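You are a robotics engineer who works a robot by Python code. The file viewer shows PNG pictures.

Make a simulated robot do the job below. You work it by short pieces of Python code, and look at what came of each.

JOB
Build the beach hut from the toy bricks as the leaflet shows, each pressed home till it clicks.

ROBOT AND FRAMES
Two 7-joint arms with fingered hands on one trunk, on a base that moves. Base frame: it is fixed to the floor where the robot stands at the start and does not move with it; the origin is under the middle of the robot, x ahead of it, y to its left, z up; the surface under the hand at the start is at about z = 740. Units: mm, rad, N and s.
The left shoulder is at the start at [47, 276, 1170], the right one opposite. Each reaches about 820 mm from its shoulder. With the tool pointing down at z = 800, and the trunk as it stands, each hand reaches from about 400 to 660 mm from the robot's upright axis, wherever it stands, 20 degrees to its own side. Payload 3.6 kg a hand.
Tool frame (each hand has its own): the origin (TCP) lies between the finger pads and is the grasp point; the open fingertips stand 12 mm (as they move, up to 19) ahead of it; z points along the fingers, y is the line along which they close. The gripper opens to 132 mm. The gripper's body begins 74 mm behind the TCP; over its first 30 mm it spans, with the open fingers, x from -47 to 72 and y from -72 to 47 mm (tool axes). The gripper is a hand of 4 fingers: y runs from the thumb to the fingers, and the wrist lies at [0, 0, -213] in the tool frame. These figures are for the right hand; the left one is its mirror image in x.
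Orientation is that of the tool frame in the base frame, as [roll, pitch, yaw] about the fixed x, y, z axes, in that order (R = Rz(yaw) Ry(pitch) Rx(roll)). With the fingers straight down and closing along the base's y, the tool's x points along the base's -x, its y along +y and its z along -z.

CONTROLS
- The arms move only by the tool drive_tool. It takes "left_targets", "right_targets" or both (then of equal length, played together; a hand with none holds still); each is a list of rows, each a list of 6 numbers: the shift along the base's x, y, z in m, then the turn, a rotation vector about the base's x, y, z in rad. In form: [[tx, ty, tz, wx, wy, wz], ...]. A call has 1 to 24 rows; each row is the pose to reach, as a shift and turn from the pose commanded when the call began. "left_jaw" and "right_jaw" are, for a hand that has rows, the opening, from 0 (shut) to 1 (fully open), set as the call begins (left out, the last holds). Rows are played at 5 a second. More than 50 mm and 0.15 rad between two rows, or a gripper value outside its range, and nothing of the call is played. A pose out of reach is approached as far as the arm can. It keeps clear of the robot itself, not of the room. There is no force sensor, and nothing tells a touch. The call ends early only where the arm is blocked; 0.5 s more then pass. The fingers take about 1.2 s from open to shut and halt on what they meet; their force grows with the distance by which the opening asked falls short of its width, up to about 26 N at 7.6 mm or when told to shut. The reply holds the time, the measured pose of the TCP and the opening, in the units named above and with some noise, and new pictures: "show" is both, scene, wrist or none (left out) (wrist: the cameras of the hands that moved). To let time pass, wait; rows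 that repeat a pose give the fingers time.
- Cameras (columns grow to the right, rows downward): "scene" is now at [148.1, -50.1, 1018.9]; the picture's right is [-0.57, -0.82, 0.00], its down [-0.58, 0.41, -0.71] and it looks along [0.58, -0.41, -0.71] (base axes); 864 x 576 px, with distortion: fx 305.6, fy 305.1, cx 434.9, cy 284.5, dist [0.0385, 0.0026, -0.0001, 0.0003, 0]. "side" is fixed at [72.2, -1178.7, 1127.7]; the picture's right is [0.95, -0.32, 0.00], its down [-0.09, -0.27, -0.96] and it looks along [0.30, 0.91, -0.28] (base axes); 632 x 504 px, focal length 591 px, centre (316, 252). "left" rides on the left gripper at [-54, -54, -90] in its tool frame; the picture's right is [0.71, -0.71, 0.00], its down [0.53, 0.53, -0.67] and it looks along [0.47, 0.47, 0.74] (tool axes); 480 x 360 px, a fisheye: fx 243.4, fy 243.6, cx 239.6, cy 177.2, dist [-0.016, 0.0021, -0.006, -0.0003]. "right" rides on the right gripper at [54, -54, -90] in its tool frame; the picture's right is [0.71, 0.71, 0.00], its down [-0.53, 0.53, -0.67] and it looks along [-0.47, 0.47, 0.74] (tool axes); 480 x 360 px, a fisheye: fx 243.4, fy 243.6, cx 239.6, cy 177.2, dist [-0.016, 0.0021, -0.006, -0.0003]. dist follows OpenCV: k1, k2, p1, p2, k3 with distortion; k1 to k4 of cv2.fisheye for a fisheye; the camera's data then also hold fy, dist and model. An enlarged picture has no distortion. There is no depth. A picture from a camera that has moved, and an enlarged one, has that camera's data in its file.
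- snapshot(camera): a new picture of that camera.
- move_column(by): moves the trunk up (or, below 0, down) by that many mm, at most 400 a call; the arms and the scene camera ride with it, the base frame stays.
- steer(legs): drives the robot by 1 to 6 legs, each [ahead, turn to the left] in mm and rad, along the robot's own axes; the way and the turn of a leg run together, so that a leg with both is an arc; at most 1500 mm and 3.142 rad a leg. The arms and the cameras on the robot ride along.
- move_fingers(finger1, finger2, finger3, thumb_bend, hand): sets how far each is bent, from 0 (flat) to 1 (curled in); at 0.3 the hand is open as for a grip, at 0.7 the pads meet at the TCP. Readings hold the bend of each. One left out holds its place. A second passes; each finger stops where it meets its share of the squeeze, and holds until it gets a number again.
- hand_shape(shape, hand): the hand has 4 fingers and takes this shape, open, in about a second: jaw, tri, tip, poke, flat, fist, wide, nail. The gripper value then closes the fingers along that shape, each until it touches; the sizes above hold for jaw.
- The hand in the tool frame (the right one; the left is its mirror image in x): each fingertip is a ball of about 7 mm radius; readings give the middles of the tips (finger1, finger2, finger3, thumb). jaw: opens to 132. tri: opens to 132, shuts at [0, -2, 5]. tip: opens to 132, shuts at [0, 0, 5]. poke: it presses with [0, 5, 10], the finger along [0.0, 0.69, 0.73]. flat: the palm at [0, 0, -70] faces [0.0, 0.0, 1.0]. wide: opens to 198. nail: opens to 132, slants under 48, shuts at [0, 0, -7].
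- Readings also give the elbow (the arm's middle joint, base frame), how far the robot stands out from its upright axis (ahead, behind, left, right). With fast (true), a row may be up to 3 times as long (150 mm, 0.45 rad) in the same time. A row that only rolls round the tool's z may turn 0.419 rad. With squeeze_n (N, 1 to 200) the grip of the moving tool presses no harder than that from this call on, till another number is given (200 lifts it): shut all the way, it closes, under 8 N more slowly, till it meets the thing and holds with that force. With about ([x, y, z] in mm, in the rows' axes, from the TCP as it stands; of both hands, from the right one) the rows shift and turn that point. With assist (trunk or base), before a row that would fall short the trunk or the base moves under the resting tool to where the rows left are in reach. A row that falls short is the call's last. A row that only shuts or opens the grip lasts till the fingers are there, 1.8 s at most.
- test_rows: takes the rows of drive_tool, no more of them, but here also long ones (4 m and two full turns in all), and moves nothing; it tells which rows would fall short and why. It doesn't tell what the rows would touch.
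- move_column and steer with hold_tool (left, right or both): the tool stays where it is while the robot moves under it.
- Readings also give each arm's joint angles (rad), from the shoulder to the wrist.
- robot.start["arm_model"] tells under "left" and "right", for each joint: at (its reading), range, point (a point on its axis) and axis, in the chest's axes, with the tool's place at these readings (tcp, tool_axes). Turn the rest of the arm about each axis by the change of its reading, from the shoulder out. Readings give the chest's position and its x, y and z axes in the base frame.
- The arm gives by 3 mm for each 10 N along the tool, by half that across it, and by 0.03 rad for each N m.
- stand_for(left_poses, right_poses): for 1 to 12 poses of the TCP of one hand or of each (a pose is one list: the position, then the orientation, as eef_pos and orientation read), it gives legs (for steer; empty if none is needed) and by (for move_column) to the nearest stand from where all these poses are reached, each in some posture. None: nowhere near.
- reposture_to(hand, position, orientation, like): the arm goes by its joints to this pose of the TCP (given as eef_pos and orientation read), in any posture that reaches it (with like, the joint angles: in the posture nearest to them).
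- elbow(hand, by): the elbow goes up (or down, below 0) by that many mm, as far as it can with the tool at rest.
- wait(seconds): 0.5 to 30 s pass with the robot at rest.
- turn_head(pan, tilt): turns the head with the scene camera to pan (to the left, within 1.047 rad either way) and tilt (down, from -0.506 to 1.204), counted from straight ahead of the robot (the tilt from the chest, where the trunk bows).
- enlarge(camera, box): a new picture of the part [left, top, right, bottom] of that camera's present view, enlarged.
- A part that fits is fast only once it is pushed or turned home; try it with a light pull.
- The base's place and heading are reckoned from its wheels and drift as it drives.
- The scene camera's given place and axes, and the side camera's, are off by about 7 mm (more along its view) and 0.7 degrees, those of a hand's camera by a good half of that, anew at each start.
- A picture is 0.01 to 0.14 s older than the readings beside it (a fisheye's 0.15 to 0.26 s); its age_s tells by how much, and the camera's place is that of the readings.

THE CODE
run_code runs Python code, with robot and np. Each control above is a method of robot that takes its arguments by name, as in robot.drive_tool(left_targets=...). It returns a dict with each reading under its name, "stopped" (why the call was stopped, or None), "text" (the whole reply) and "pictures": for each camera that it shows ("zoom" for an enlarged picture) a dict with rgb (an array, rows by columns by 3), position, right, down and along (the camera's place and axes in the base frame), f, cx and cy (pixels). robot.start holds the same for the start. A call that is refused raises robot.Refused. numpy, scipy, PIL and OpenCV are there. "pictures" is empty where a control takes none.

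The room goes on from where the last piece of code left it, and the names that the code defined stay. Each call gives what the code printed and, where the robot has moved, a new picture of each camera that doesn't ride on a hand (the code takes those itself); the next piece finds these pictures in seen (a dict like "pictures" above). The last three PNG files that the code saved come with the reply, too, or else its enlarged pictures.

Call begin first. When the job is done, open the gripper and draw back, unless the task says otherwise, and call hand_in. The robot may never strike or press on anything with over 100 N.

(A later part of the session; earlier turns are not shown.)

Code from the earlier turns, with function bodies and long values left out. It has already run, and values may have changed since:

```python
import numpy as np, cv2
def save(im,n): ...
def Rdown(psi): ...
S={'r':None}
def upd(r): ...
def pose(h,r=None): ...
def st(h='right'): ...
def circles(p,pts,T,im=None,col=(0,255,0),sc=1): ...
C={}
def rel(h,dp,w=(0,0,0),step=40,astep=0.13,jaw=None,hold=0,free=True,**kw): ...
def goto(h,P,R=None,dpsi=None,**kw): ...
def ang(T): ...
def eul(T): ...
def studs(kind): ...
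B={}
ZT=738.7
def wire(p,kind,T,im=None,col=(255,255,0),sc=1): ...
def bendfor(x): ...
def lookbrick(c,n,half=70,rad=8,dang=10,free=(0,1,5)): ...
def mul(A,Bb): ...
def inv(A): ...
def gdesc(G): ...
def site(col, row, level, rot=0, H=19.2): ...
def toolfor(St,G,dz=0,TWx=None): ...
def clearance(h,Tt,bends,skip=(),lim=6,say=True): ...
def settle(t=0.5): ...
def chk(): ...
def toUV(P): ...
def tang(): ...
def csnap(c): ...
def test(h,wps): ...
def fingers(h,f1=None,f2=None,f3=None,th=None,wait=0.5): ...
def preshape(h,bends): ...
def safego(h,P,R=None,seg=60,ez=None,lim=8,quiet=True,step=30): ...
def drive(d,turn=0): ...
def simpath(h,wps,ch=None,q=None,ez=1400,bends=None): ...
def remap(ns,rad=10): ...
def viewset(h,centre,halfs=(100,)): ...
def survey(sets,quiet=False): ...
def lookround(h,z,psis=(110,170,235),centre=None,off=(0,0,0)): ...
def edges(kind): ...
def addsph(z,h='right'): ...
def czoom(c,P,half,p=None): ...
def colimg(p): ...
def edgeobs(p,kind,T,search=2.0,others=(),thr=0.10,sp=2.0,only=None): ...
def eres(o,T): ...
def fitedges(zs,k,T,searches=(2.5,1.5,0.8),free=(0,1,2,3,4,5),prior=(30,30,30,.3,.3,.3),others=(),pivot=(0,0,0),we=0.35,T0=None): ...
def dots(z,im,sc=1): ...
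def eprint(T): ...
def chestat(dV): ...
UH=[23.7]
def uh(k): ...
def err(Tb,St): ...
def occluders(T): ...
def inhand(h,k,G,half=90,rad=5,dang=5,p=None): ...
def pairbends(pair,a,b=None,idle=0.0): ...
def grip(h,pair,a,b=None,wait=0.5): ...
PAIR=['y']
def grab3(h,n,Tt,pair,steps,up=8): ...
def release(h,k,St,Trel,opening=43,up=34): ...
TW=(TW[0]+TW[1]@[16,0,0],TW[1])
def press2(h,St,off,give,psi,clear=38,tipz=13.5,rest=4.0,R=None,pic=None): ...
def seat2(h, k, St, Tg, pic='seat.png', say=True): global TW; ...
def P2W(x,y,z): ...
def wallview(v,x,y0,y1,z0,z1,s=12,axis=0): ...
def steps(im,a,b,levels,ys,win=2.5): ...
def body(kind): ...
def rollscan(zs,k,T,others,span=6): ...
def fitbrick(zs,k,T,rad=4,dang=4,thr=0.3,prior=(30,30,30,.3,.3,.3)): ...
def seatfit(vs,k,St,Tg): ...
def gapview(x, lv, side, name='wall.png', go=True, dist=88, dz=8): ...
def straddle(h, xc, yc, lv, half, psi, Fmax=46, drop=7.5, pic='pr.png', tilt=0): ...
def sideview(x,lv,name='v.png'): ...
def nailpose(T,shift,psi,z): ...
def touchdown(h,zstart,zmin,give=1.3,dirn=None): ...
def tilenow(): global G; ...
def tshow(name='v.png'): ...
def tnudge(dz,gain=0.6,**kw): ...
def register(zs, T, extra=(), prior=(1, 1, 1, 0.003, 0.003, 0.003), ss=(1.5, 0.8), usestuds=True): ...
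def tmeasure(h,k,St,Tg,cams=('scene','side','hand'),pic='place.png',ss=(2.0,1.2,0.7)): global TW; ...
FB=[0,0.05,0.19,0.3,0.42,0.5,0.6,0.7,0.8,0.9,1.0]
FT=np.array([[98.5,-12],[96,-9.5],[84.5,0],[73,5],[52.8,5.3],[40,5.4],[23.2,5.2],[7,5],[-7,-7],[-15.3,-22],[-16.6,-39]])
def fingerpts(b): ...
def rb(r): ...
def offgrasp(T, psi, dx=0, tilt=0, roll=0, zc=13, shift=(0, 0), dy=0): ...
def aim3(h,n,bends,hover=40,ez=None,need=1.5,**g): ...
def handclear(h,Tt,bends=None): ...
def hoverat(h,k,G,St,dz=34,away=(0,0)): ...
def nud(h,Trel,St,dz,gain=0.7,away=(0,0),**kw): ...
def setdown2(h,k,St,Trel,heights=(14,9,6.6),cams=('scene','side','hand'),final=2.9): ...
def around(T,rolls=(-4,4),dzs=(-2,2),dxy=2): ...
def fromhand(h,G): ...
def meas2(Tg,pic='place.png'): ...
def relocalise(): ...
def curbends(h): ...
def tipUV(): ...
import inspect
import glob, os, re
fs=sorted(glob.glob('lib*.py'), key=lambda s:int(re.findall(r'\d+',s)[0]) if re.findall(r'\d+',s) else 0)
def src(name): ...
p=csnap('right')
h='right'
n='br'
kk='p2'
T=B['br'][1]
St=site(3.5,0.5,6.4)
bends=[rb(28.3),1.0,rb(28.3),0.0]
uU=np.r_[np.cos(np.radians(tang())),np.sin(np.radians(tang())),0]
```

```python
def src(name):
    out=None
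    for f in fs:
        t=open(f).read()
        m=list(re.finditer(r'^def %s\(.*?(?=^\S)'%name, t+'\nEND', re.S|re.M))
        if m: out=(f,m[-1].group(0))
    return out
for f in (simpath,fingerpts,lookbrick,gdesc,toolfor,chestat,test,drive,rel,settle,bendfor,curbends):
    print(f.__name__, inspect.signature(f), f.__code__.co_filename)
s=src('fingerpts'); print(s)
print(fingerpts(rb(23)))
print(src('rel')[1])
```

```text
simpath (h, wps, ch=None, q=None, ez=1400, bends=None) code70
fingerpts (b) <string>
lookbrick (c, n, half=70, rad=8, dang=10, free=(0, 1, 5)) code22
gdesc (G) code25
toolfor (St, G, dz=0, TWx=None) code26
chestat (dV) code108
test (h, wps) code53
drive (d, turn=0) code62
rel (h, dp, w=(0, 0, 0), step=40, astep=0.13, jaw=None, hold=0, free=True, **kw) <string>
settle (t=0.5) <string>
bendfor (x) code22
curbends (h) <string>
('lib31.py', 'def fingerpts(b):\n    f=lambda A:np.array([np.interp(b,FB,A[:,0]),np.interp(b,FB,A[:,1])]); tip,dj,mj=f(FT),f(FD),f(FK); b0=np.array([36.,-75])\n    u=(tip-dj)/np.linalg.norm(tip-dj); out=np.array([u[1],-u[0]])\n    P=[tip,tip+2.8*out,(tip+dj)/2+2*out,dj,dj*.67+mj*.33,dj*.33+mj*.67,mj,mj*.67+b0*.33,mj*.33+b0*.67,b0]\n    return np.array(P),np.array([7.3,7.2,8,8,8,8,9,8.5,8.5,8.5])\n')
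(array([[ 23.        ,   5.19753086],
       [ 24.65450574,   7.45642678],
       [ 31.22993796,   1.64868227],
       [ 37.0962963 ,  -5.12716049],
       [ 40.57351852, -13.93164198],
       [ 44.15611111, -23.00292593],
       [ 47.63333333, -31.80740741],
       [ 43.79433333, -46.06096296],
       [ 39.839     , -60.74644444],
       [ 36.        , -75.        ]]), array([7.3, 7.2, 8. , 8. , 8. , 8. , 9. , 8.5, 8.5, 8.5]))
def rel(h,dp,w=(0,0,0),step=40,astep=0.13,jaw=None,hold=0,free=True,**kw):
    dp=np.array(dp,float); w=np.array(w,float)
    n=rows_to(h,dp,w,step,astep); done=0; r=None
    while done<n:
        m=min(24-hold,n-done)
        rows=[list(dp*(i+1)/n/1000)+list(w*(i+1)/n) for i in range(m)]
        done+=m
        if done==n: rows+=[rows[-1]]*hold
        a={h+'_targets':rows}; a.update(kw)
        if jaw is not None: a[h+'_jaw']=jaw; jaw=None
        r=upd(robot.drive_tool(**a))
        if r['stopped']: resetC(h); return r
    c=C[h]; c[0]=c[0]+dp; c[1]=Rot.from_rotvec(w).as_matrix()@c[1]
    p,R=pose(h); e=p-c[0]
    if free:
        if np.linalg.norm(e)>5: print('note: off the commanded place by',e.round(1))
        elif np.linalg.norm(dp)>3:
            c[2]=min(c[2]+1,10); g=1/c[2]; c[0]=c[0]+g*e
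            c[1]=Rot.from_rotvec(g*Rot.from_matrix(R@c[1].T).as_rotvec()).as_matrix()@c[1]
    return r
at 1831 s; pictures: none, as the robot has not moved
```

```python
Tt=offgrasp(T,254,roll=-34,zc=9.8); Tt=(Tt[0]-3*uU,Tt[1]); G0=mul(inv(Tt),T)
St=site(3.5,0.5,6.4,90); Tp=toolfor(St,G0,3.6)
wps=[(C[h][0]+[0,0,30],C[h][1]),(Tt[0]+[0,0,100],Tt[1]),Tt,(Tt[0]+[0,0,70],Tt[1]),(Tp[0]+[0,0,60]-40*uU,Tp[1]),Tp]
print(toUV(Tp[0]))
print(simpath(h,wps,ez=1127,bends=bends))
print(simpath(h,wps,ez=1400,bends=bends))
```

```text
[341.80851606 -12.09754172 762.68725031]
   [ 367. -320.  849.] miss 0.0 elbow [ 642. -383. 1127.] [ 0.55  0.98 -1.33  2.29 -2.41  1.42  1.41] arm 178 hand (197, 'cam-leaflet')
   [ 367. -223.  853.] miss 0.0 elbow [ 516. -268. 1127.] [ 0.93  0.55 -1.53  1.79 -2.23  1.88 -0.07] arm 153 hand (124, 'f1-hut+4')
   [ 367. -223.  753.] miss 0.0 elbow [ 457. -249. 1127.] [ 1.03  0.36 -1.93  1.44 -2.11  1.46  0.  ] arm 191 hand (111, 'f1-hut+4')
   [ 367. -223.  823.] miss 0.0 elbow [ 504. -262. 1127.] [ 0.95  0.51 -1.63  1.7  -2.22  1.76 -0.05] arm 160 hand (114, 'f1-hut+4')
   [302. -12. 823.] miss 9.0 elbow [ 320. -261. 1123.] [ 1.02 -0.09 -0.9   0.41 -2.83  1.52 -0.95] arm 273 hand (55, 'f3-hut+4')
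   [342. -12. 763.] miss 33.1 elbow [ 350. -275. 1092.] [ 0.89 -0.01 -0.98  0.46 -2.83  1.44 -0.94] arm 208 hand (13, 'f2-hut+4')
None
   [ 367. -320.  849.] miss 1.2 elbow [ 477. -203. 1304.] [ 1.6   0.55 -2.54  2.27 -2.61  0.67  2.47] arm 247 hand (197, 'cam-leaflet')
   [ 367. -223.  853.] miss 1.1 elbow [ 324. -204. 1309.] [ 1.75  0.09 -2.54  1.77 -1.45  0.84  0.22] arm 242 hand (124, 'f1-hut+4')
   [ 367. -223.  753.] miss 2.4 elbow [ 345. -214. 1205.] [ 1.42  0.05 -2.54  1.44 -1.57  0.92  0.16] arm 196 hand (111, 'f1-hut+4')
   [ 367. -223.  823.] miss 1.5 elbow [ 331. -203. 1278.] [ 1.65  0.08 -2.54  1.68 -1.49  0.87  0.22] arm 228 hand (114, 'f1-hut+4')
   [302. -12. 823.] miss 9.6 elbow [ 301. -236. 1179.] [ 1.37 -0.12 -2.54  0.48 -1.1   1.17 -0.79] arm 274 hand (55, 'f3-hut+4')
   [342. -12. 763.] miss 36.0 elbow [ 334. -229. 1172.] [ 1.32 -0.01 -2.54  0.64 -1.18  1.02 -0.69] arm 210 hand (13, 'f2-hut+4')
None
at 1831 s; pictures: none, as the robot has not moved
```

```python
safego(h,C[h][0]+[0,0,35])
r=preshape(h,bends); print(r[h+'_bend'])
safego(h,Tt[0]+[0,0,95],Tt[1],seg=35,step=20)
safego(h,Tt[0]+[0,0,25],Tt[1],seg=35,step=15); settle()
T2,z=lookbrick(h,n,half=60,rad=6,dang=6)
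print(T2[0]-T[0],ang(T2)-ang(T))
save(wire(z,kk,T2,circles(z,studs(kk),T2,sc=1.5),sc=1.5),'pick.png')
p=csnap('right'); save(cv2.resize(p['rgb'],None,fx=2,fy=2),'b.png')
```

```text
at [ 367. -320.  854.] elbow z 1141.6 arm 173 hand (186, 'cam-leaflet') q [ 0.63  1.   -1.4   2.32 -2.39  1.39  1.46]
[0.56, 1.0, 0.56, 0.0]
  at [ 367. -223.  848.] elbow z 1170.9 arm 144 hand (122, 'f1-hut+4') q [ 1.12  0.53 -1.77  1.78 -2.06  1.68  0.05]
  at [ 367. -223.  778.] elbow z 1129.0 arm 178 hand (110, 'f1-hut+4') q [ 1.02  0.43 -1.83  1.55 -2.14  1.56  0.  ]
br score 0.58 4 [ 273.17 -346.    749.6 ] [  0.     0.   -21.48] err 0.17
[ 1.1506187  -0.92777725  0.        ] 0.1725242846021935
at 1842 s; pictures: scene, side, pick.png, b.png
```

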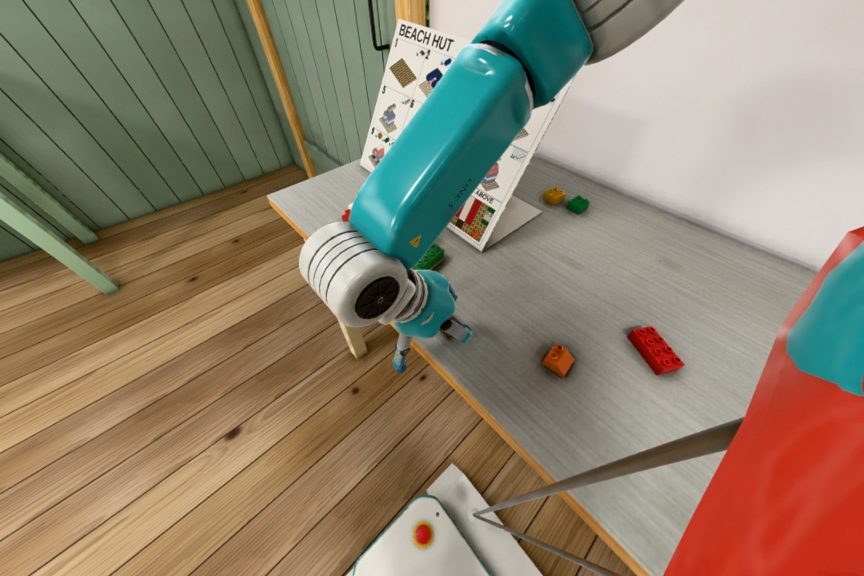

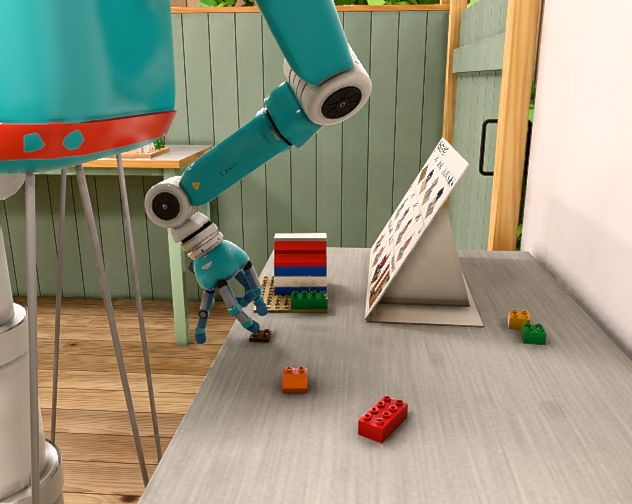

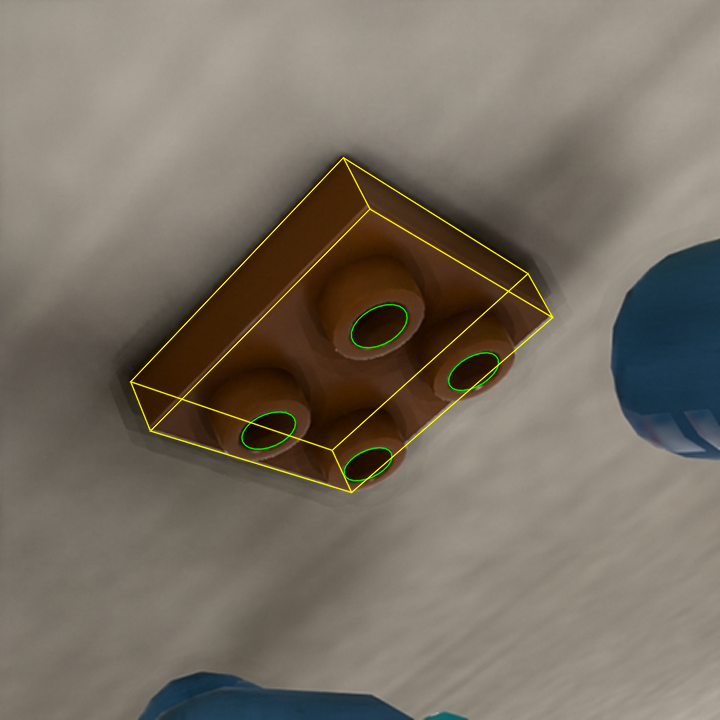

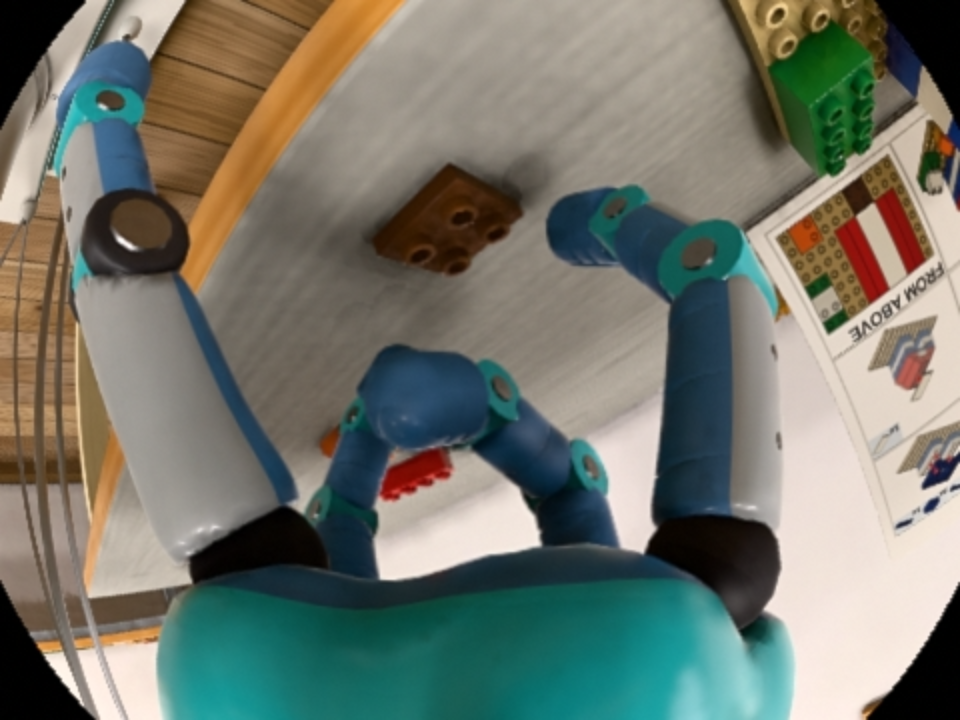

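```python
T=((T2[0]*2+T[0])/3,T2[1]); B[n]=(kk,T)
Tt=offgrasp(T,254,roll=-34,zc=9.8); Tt=(Tt[0]-3*uU,Tt[1])
goto(h,Tt[0]+[0,0,6],Tt[1],step=6); settle()
print(pose(h)[0]-C[h][0])
touchdown(h,Tt[0][2]+4.5,Tt[0][2]-3.5,give=1.0)
G=mul(inv(pose(h)),T)
G,z,Tb,nn,e=inhand(h,kk,G,half=60,rad=5); print(gdesc(G),nn,e.max(),Tb[0]-T[0],eul(Tb))
save(dots(z,wire(z,kk,Tb,circles(z,studs(kk),Tb,sc=1.5),sc=1.5),1.5),'pick.png')
zs=czoom('side',T[0],30); save(zs['rgb'],'v.png'); print(C[h][0][2]-Tt[0][2])
```

```text
[-0.26765013 -0.56208371  1.17010416]
  touchdown [(np.float64(17.1), np.float64(0.1)), (np.float64(15.6), np.float64(-0.6)), (np.float64(14.1), np.float64(0.5)), (np.float64(12.6), np.float64(1.7))]
(array([0.65, 3.01, 5.91]), 'tilt', array([32.01, -0.04]), 'yaw 90.34') 4 0.012195503568761782 [0.38235949 0.4280969  0.51664228] [  0.02  -0.09 -21.61]
-1.5
at 1848 s; pictures: scene, side, pick.png, v.png
```

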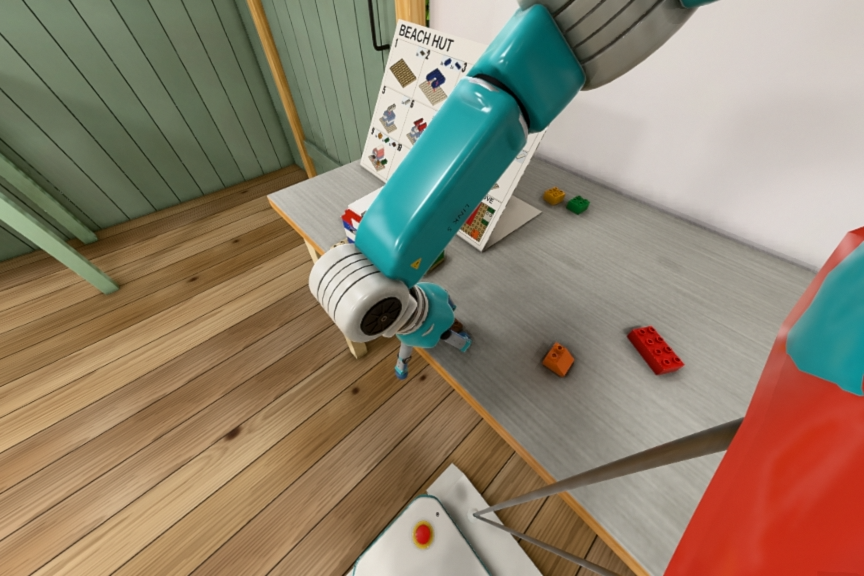

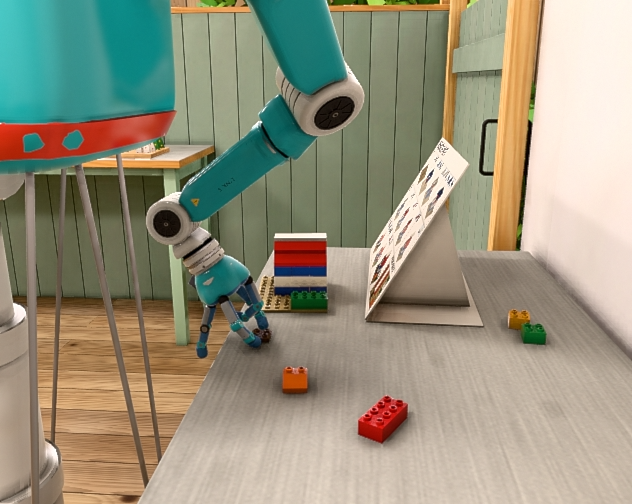

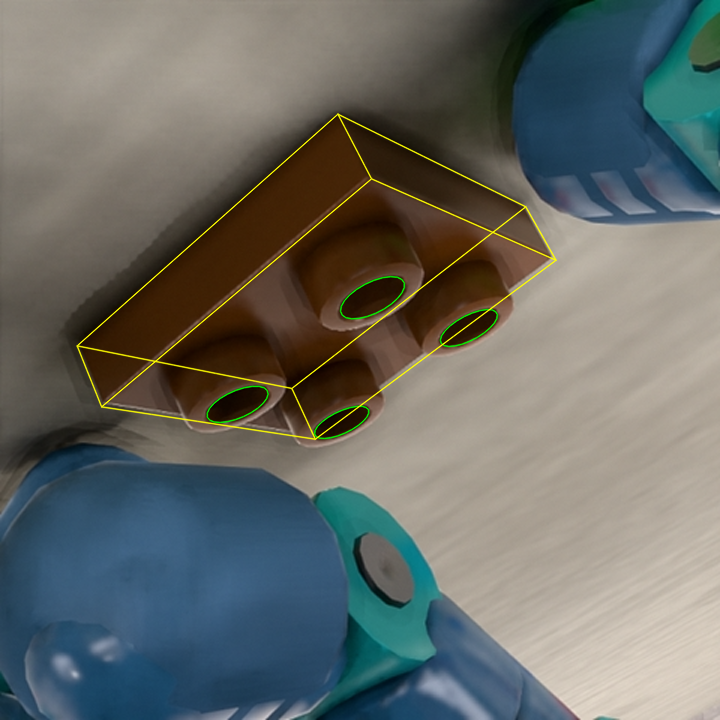

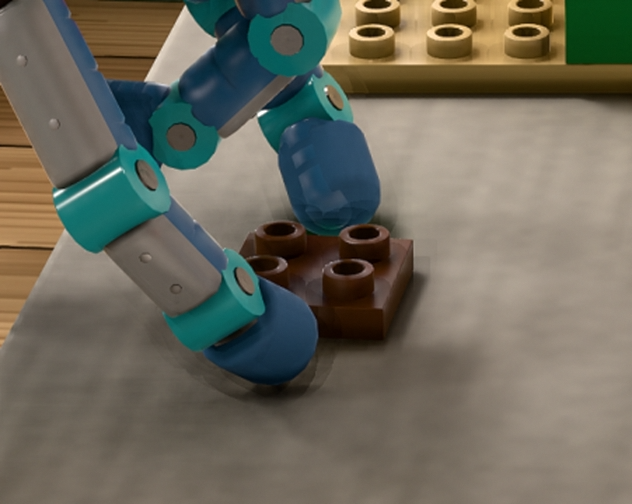

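```python
goto(h,[*C[h][0][:2],ZT+13.6],step=3,free=False,hold=1)
UH[0]=10.9; PAIR[0]='x'
for rr in (25.5,22.5,20.5,19):
    r=grip(h,'x',rb(rr)); print(rr,r[h+'_bend'],pose(h)[0][2]-ZT)
G,z,Tb,nn,e=inhand(h,kk,G,half=60,rad=5); print(gdesc(G),nn,e.max(),Tb[0]-T[0],eul(Tb))
rel(h,[0,0,6],step=3,free=False); settle(1.5)
G,z,Tb,nn,e=inhand(h,kk,G,half=60,rad=6); print(gdesc(G),nn,e.max(),Tb[0]-T[0],eul(Tb))
save(dots(z,wire(z,kk,Tb,circles(z,studs(kk),Tb,sc=1.5),sc=1.5),1.5),'pick.png')
zs=czoom('side',T[0],30); save(zs['rgb'],'v.png')
```

```text
25.5 [0.55, 1.0, 0.53, 0.0] 14.799999999999955
22.5 [0.64, 1.0, 0.58, 0.0] 15.399999999999977
20.5 [0.63, 1.0, 0.61, 0.0] 12.799999999999955
19 [0.58, 1.0, 0.63, 0.0] 15.0
(array([2.4 , 2.84, 5.39]), 'tilt', array([31.9 , -0.03]), 'yaw 88.86') 4 0.0073996846055838245 [-2.72025887  0.76264978  1.83043624] [ -0.3   -0.09 -20.49]
(array([-0.74, 12.56, 16.15]), 'tilt', array([31.78,  0.87]), 'yaw 87.02') 2 2.9847785961965295e-06 [11.27946484 -6.1091057   0.67867368] [  1.02  -0.15 -18.87]
at 1858 s; pictures: scene, side, pick.png, v.png
```

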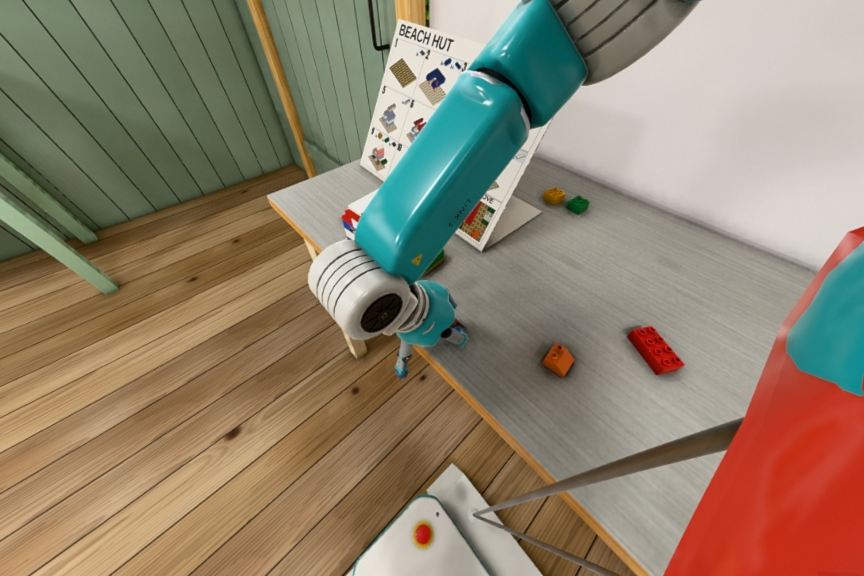

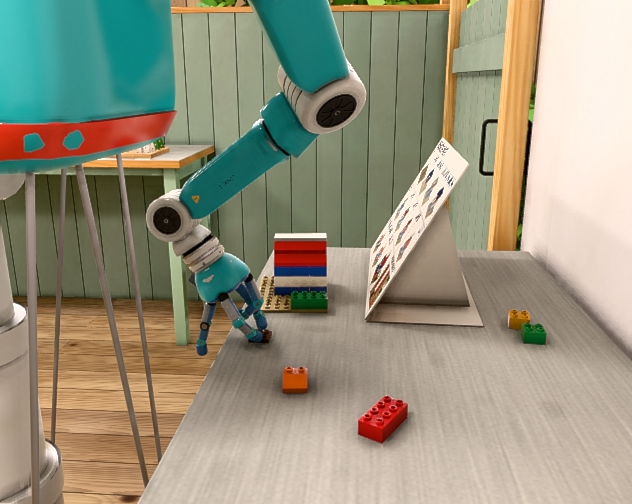

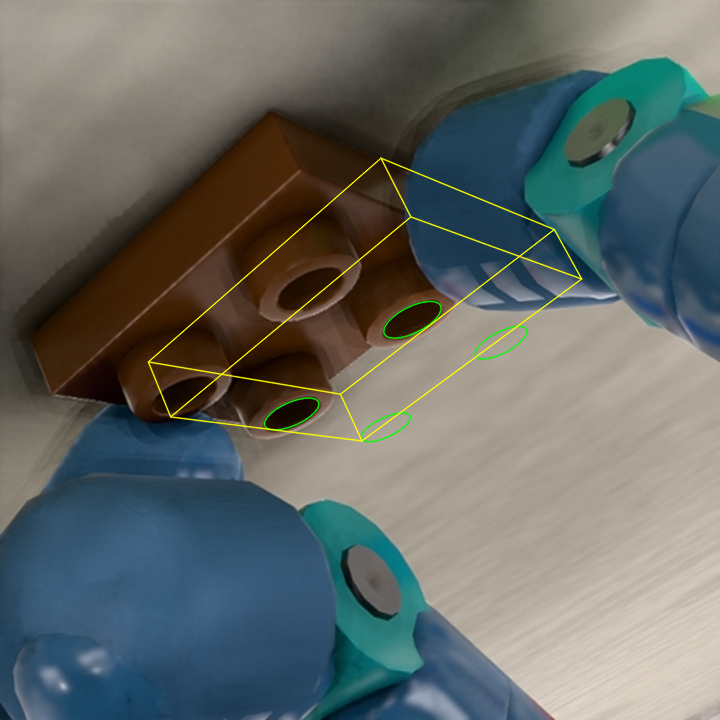

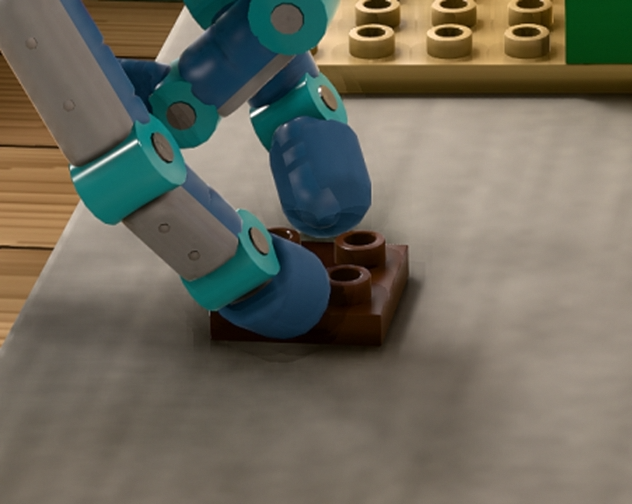

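```python
grip(h,'x',rb(28.3)); rel(h,[0,0,6],step=3); settle()
T2,z=lookbrick(h,n,half=60,rad=5,dang=6); print(T2[0]-T[0],ang(T2)-ang(T)); T=T2; B[n]=(kk,T)
Tt=offgrasp(T,254,roll=-34,zc=9.8); Tt=(Tt[0]-2*uU,Tt[1])
goto(h,Tt[0]+[0,0,4],Tt[1],step=6); settle()
goto(h,[*C[h][0][:2],ZT+13.3],step=2,free=False,hold=1,squeeze_n=2); print(pose(h)[0][2]-ZT)
G=mul(inv(pose(h)),T)
G,z,Tb,nn,e=inhand(h,kk,G,half=60,rad=4); print(gdesc(G),nn,e.max(),Tb[0]-T[0],eul(Tb))
r=grip(h,'x',rb(20),wait=0); print(r[h+'_bend'], r['text'])
G1,z,Tb,nn,e=inhand(h,kk,G,half=60,rad=4); print(gdesc(G1),nn,e.max(),Tb[0]-T[0],eul(Tb))
zs0=czoom('side',T[0],30)
rel(h,[0,0,5],step=3,free=False); settle(0.5)
G2,z,Tb,nn,e=inhand(h,kk,G1,half=60,rad=5); print(gdesc(G2),nn,e.max(),Tb[0]-T[0],eul(Tb))
save(dots(z,wire(z,kk,Tb,circles(z,studs(kk),Tb,sc=1.5),sc=1.5),1.5),'pick.png')
zs=czoom('side',T[0],30); save(np.hstack([zs0['rgb'],zs['rgb']]),'v.png')
```

```text
br score 0.62 4 [ 272.53 -348.53  749.6 ] [  0.     0.   -20.63] err 0.15
[-0.26126285 -2.83476228  0.        ] 0.846624426391763
13.399999999999977
(array([1.05, 0.77, 5.11]), 'tilt', array([31.92, -0.1 ]), 'yaw 89.74') 4 0.004536726410014923 [-3.08240235 -0.29324736  0.15056465] [ -0.1   -0.28 -20.64]
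[0.56, 1.0, 0.56, 0.0] time_s: 1863.3
left_eef_pos: [-222.6, -132.8, 1116.2]
left_orientation: [-3.142, -0.002, -1.965]
left_width: 132.2
left_shape: jaw
left_bend: [0.3, 0.3, 0.3, 0.3]
left_fingertips: [[-73.3, 0.0, 5.9], [-0.5, 73.0, 4.4], [73.2, -0.3, 4.2], [0.4, -73.0, 5.2]]
left_joint angles: [0.855, 1.26, -0.581, 2.307, -1.504, 1.819, -0.389]
left_elbow: [-498.9, -161.1, 1256.5]
right_eef_pos: [266.4, -347.5, 752.1]
right_orientation: [2.549, 0.002, 1.208]
right_width: 88.3
right_shape: fingers
right_bend: [0.56, 1.0, 0.56, 0.0]
right_fingertips: [[29.3, 0.0, 4.9], [-0.4, -17.2, -39.2], [-29.1, -0.3, 4.9], [0.4, -97.9, -11.7]]
right_joint angles: [0.981, 0.393, -1.859, 1.473, -2.178, 1.518, -0.021]
right_elbow: [351.5, -409.4, 1116.9]
trunk travel left (down, up): [-558.0, 117.0]
robot x, y, heading: [-72.3, -553.6, 1.174]
stands out: [410.0, 260.0, 617.0, 409.0]
chest position: [-71.1, -552.2, 1279.6]
chest axes: [[0.3841, 0.9233, -0.0041], [-0.9233, 0.3841, -0.0001], [0.0015, 0.0039, 1.0]]
head pan, tilt: [-0.717, 0.864]
(array([1.34, 1.59, 4.67]), 'tilt', array([31.97, -0.05]), 'yaw 89.75') 4 0.006745605668945598 [-2.77554632 -0.07086108  0.95766132] [ -0.08  -0.21 -20.63]
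(array([ 1.06, -1.14,  7.71]), 'tilt', array([31.9 , -0.11]), 'yaw 89.78') 4 0.00955158386613163 [-1.77007689  0.04050064  1.19817092] [ -0.09  -0.02 -20.7 ]
at 1865 s; pictures: scene, side, pick.png, v.png
```

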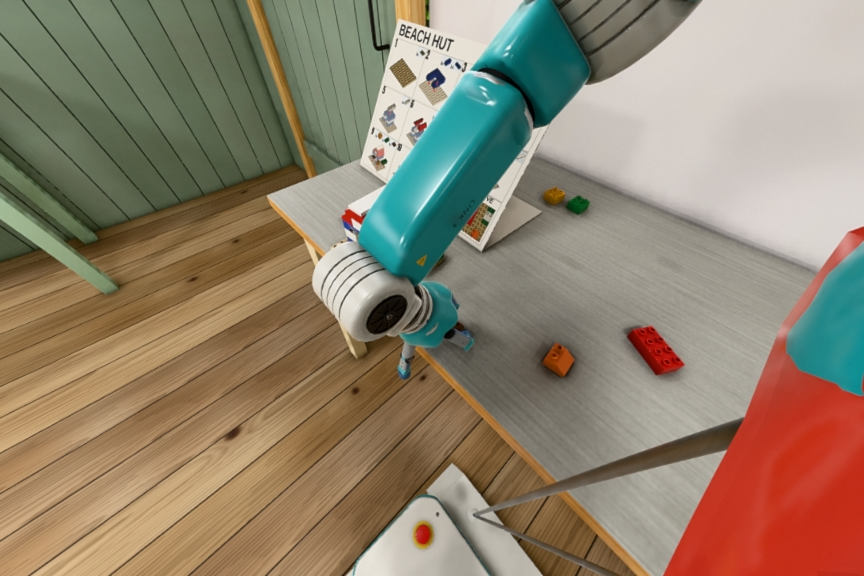

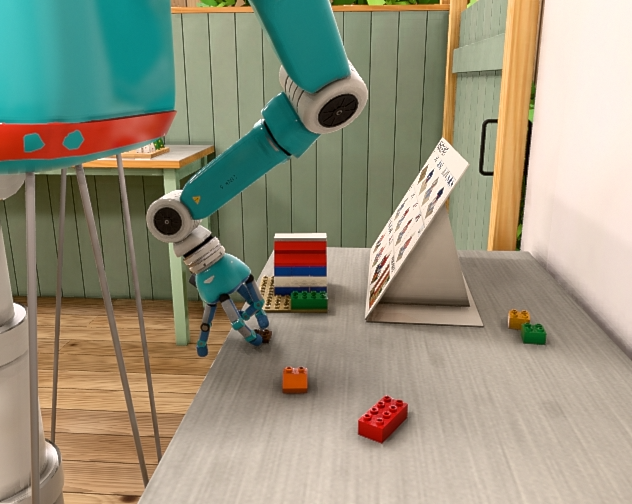

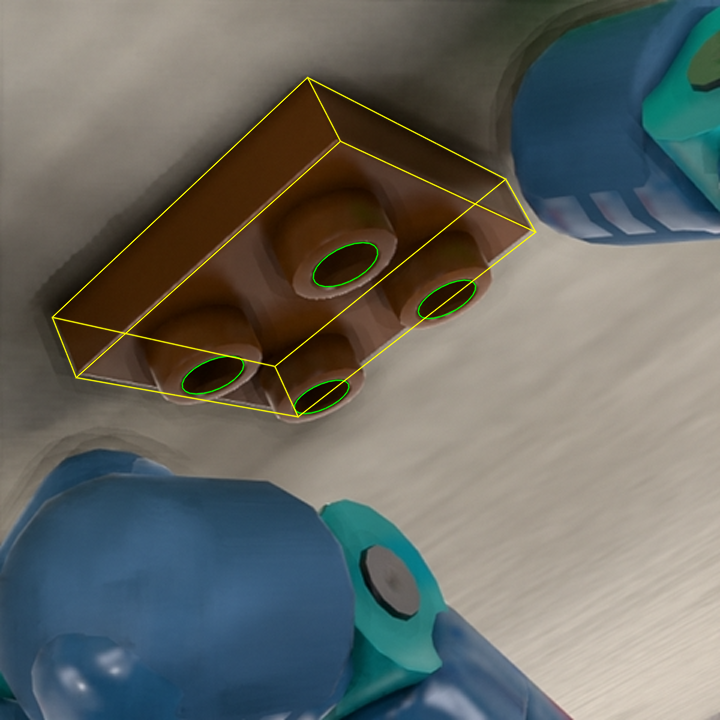

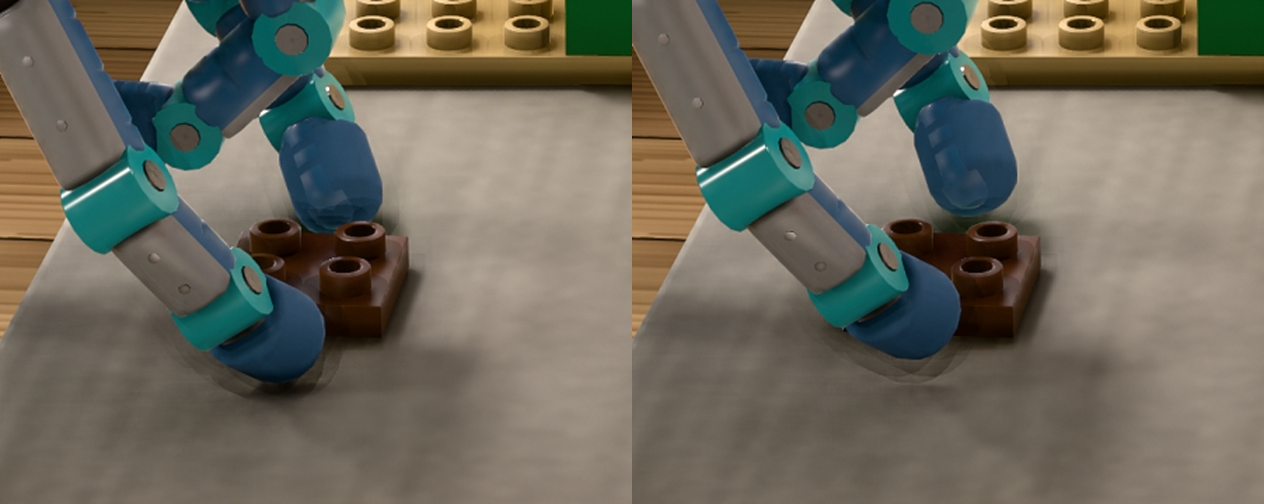

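```python
def tips(): 
    t=np.array(S['r'][h+'_fingertips']); return t[[0,2]].round(1).tolist()
r=grip(h,'x',rb(24.3)); print(tips())
Rc=C[h][1]
goto(h,[*(C[h][0]+1.1*Rc[:,0])[:2],ZT+15.0],step=2,free=False,hold=1,squeeze_n=3); settle(); print(pose(h)[0][2]-ZT,tips())
goto(h,[*C[h][0][:2],ZT+14.3],step=2,free=False,hold=1); settle(); print(pose(h)[0][2]-ZT,tips())
G,z,Tb,nn,e=inhand(h,kk,G1,half=60,rad=4); print(gdesc(G),nn,e.max(),Tb[0]-T[0],eul(Tb))
r=grip(h,'x',rb(19),wait=0); print(tips())
G1,z,Tb,nn,e=inhand(h,kk,G,half=60,rad=4); print(gdesc(G1),nn,e.max(),Tb[0]-T[0],eul(Tb))
zs0=czoom('side',T[0],30)
rel(h,[0,0,5],step=3,free=False); settle(0.5); print(tips())
G2,z,Tb,nn,e=inhand(h,kk,G1,half=60,rad=5); print(gdesc(G2),nn,e.max(),Tb[0]-T[0],eul(Tb))
save(dots(z,wire(z,kk,Tb,circles(z,studs(kk),Tb,sc=1.5),sc=1.5),1.5),'pick.png')
zs=czoom('side',T[0],30); save(np.hstack([zs0['rgb'],zs['rgb']]),'v.png')
```

```text
[[25.7, 0.3, 4.3], [-25.8, -0.2, 4.6]]
13.899999999999977 [[25.4, 0.5, 4.8], [-25.2, 0.4, 4.7]]
13.899999999999977 [[25.4, 0.5, 4.8], [-25.2, 0.4, 4.7]]
(array([-0.34,  1.09,  4.35]), 'tilt', array([31.96, -0.11]), 'yaw 89.81') 4 0.011496941289936459 [-1.46287702  1.12541217  0.65857466] [ -0.04   0.   -20.67]
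[[22.9, 0.1, 4.6], [-23.0, 0.3, 5.9]]
(array([-0.46,  1.23,  4.67]), 'tilt', array([31.93, -0.11]), 'yaw 89.86') 4 0.005697427996491806 [-1.32678659  0.91988404  0.46863022] [ -0.04  -0.02 -20.7 ]
[[20.1, 0.3, 4.3], [-19.8, 0.0, 4.6]]
(array([-0.62, 12.21, 18.47]), 'tilt', array([31.72, -0.07]), 'yaw 89.59') 2 1.9426791224877507e-05 [14.29529658 -6.07063792  0.39028101] [ -0.14  -0.23 -20.51]
at 1871 s; pictures: scene, side, pick.png, v.png
```

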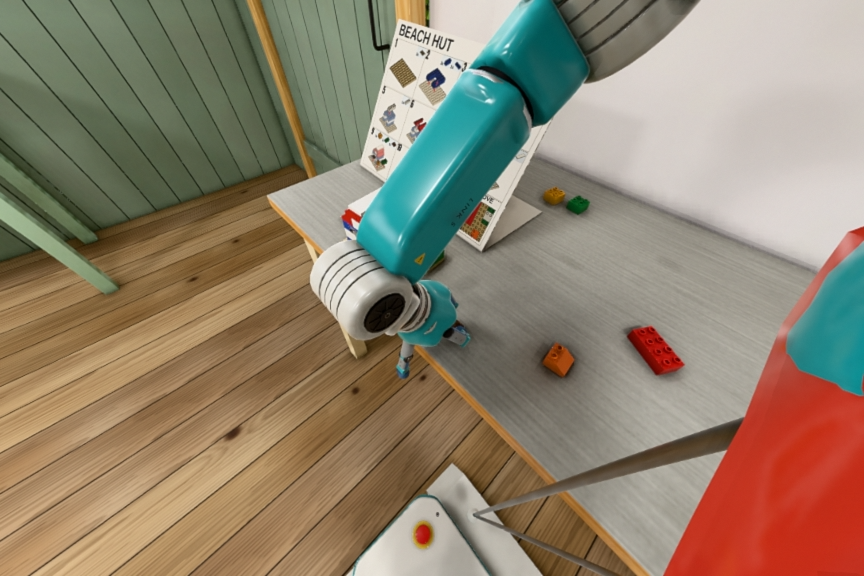

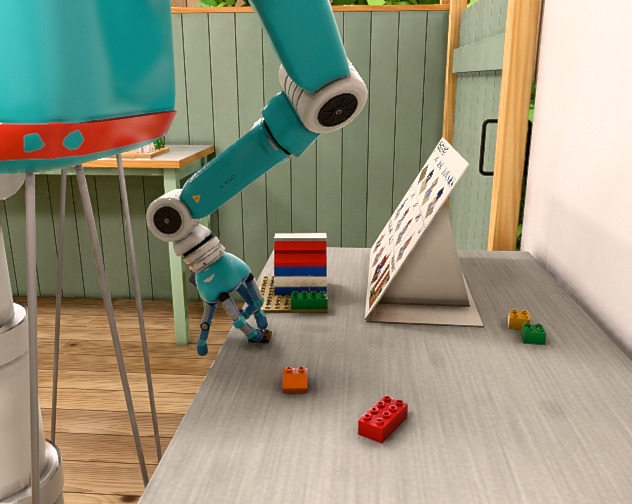

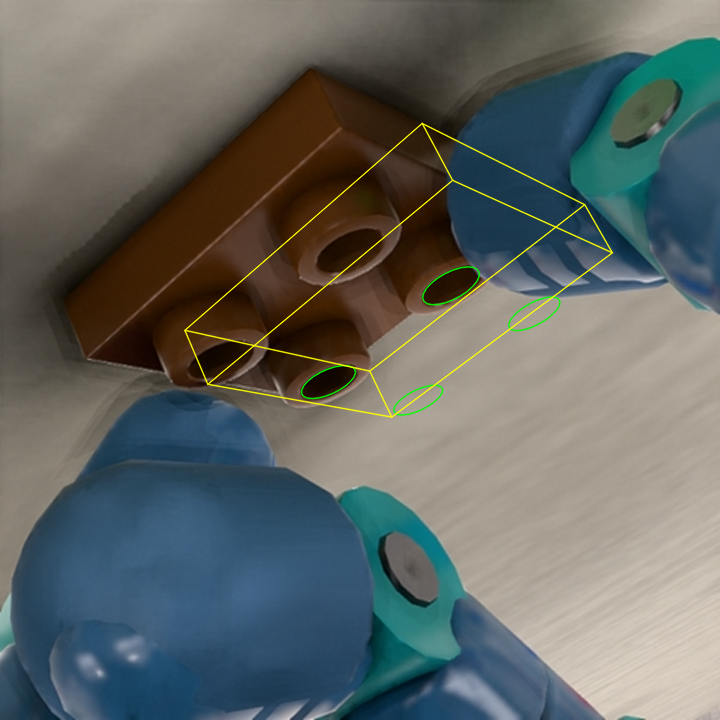

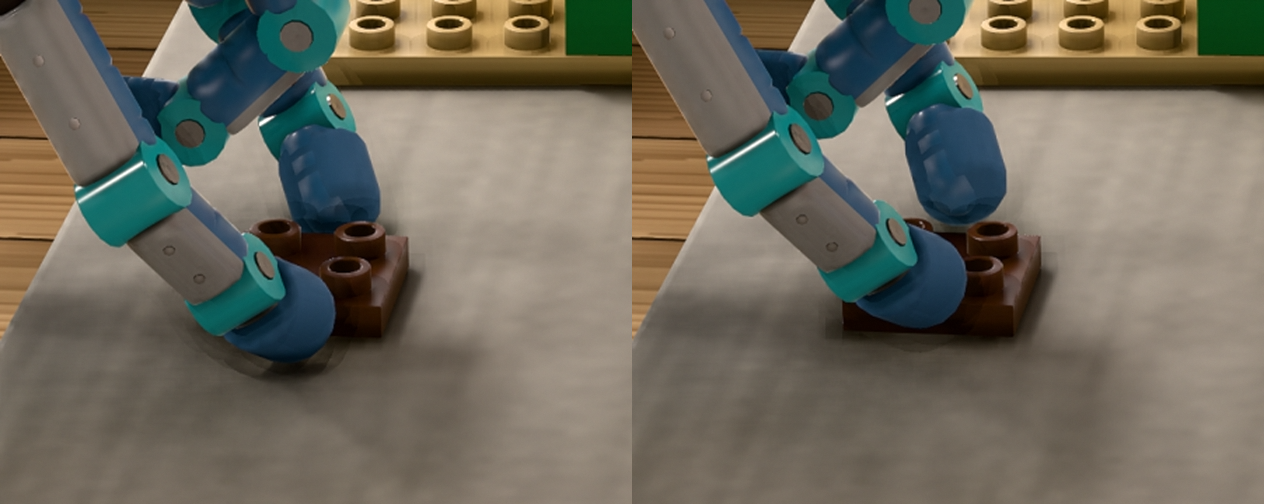

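```python
r=grip(h,'x',rb(24.3)); print(tips())
goto(h,[*C[h][0][:2],ZT+14.5],step=2,free=False,hold=1,squeeze_n=4); settle(); print(pose(h)[0][2]-ZT,tips())
r=grip(h,'x',rb(17),wait=0); print(tips())
for i in range(2): settle(0.5); print(tips(),pose(h)[0][2]-ZT)
for i in range(4):
    rel(h,[0,0,1],step=1,free=False); print(tips(),round(pose(h)[0][2]-ZT,1))
settle(0.5); print(tips())
zs=czoom('side',T[0],30); save(zs['rgb'],'v.png')
```

```text
[[23.7, 0.5, 5.1], [-24.4, 0.2, 5.0]]
14.899999999999977 [[23.7, 0.5, 5.1], [-24.3, 0.4, 5.1]]
[[22.1, 0.7, 5.1], [-23.6, -0.2, 4.9]]
[[20.4, 0.5, 5.6], [-21.4, -0.3, 5.1]] 14.899999999999977
[[20.4, 0.5, 5.6], [-20.9, -0.4, 5.0]] 15.0
[[20.3, 0.2, 4.4], [-20.9, -0.4, 5.0]] 15.5
[[20.3, 0.2, 4.4], [-20.9, -0.4, 5.0]] 16.9
[[19.2, -0.1, 4.3], [-18.9, 0.8, 6.2]] 17.0
[[17.3, 0.0, 5.0], [-17.6, -0.3, 5.1]] 18.6
[[18.6, 0.6, 4.9], [-18.3, 0.0, 5.0]]
at 1879 s; pictures: scene, side, v.png
```

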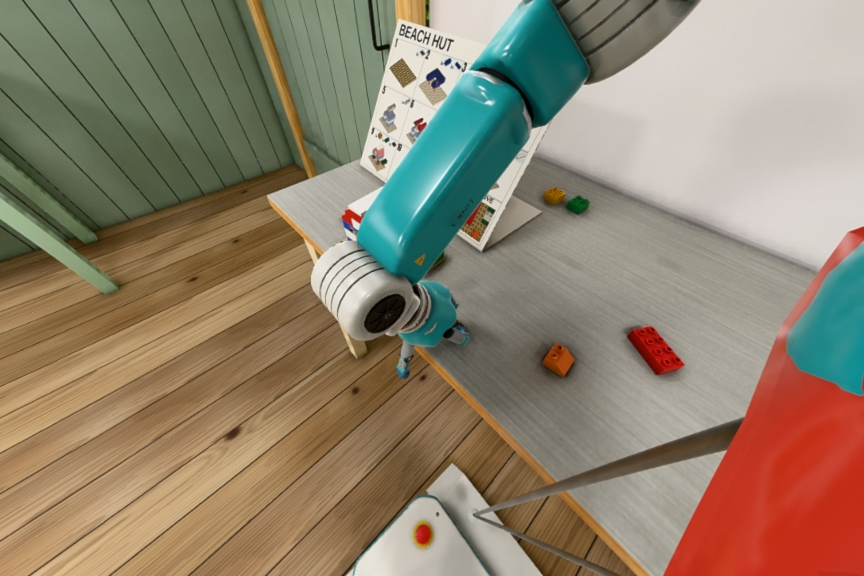

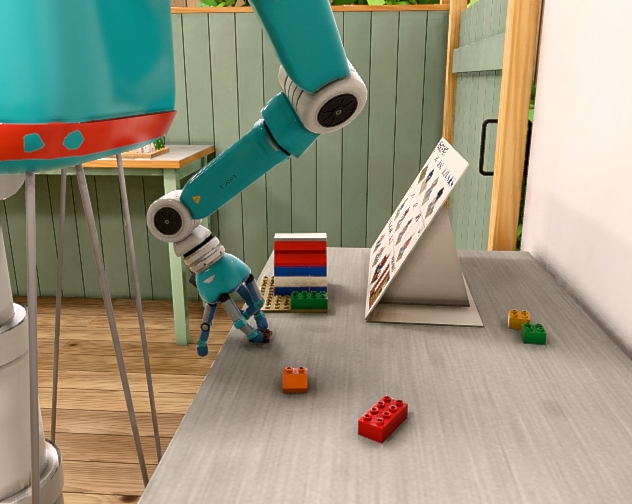

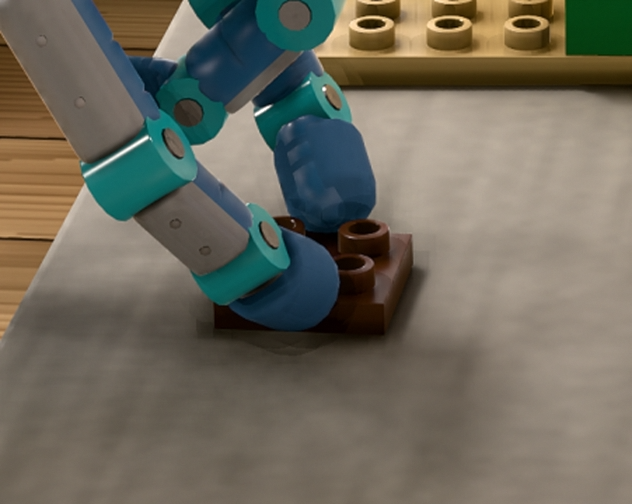

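```python
rel(h,[0,0,0],squeeze_n=200)
grip(h,'x',rb(28.3)); rel(h,[0,0,12],step=4); settle()
T2,z=lookbrick(h,n,half=60,rad=4,dang=6); print(T2[0]-T[0],ang(T2)-ang(T)); T=T2; B[n]=(kk,T)
safego(h,C[h][0]+[0,0,60],step=15)
psi=ang(T)+270; safego(h,[*T[0][:2],ZT+85],Rdown(psi),seg=35,step=20)
fingers(h,0.3,0.3,0.3,0.3)
r=upd(robot.hand_shape(shape='nail',hand=h)); print(r[h+'_fingertips'],r[h+'_width'])
r=rel(h,[0,0,0],jaw=42/132,hold=3); print(r[h+'_fingertips'],r[h+'_width'],r[h+'_bend'])
safego(h,[*T[0][:2],ZT+35],step=15); settle()
T2,z=lookbrick(h,n,half=60,rad=5,dang=6); print(T2[0]-T[0],ang(T2)-ang(T))
p=csnap('right'); save(cv2.resize(p['rgb'],None,fx=2,fy=2),'b.png')
zs=czoom('side',T[0]+[0,0,25],60); save(zs['rgb'],'v.png')
```

```text
br score 0.60 4 [ 273.1  -348.76  749.6 ] [  0.     0.   -20.84] err 0.18
[ 0.57373288 -0.2346127   0.        ] -0.21143345206887432
  at [ 369. -225.  829.] elbow z 1160.9 arm 179 hand (112, 'f1-hut+4') q [ 1.1   0.51 -1.8   1.74 -2.09  1.65  0.04]
  at [ 375. -226.  824.] elbow z 1193.1 arm 158 hand (117, 'f1-hut+4') q [ 0.98  0.93 -1.68  1.97 -2.16  1.06 -0.18]
[[93.7, -0.2, -6.1], [-0.2, 70.9, 6.1], [-96.0, -0.3, -8.8], [0.3, -72.9, 5.1]] 129.9
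[[94.8, 0.2, -8.8], [0.3, 26.7, -6.8], [-96.7, -0.2, -9.8], [0.1, -27.8, -6.1]] 40.2 [0.07, 0.61, 0.05, 0.51]
  at [ 375. -226.  774.] elbow z 1158.3 arm 146 hand (69, 'f1-hut+4') q [ 0.9   0.84 -1.7   1.82 -2.22  1.   -0.2 ]
br score 0.70 4 [ 271.57 -346.58  749.6 ] [  0.     0.   -20.93] err 0.06
[-1.53129618  2.17712478  0.        ] -0.08703204929988573
at 1893 s; pictures: scene, side, b.png, v.png
```

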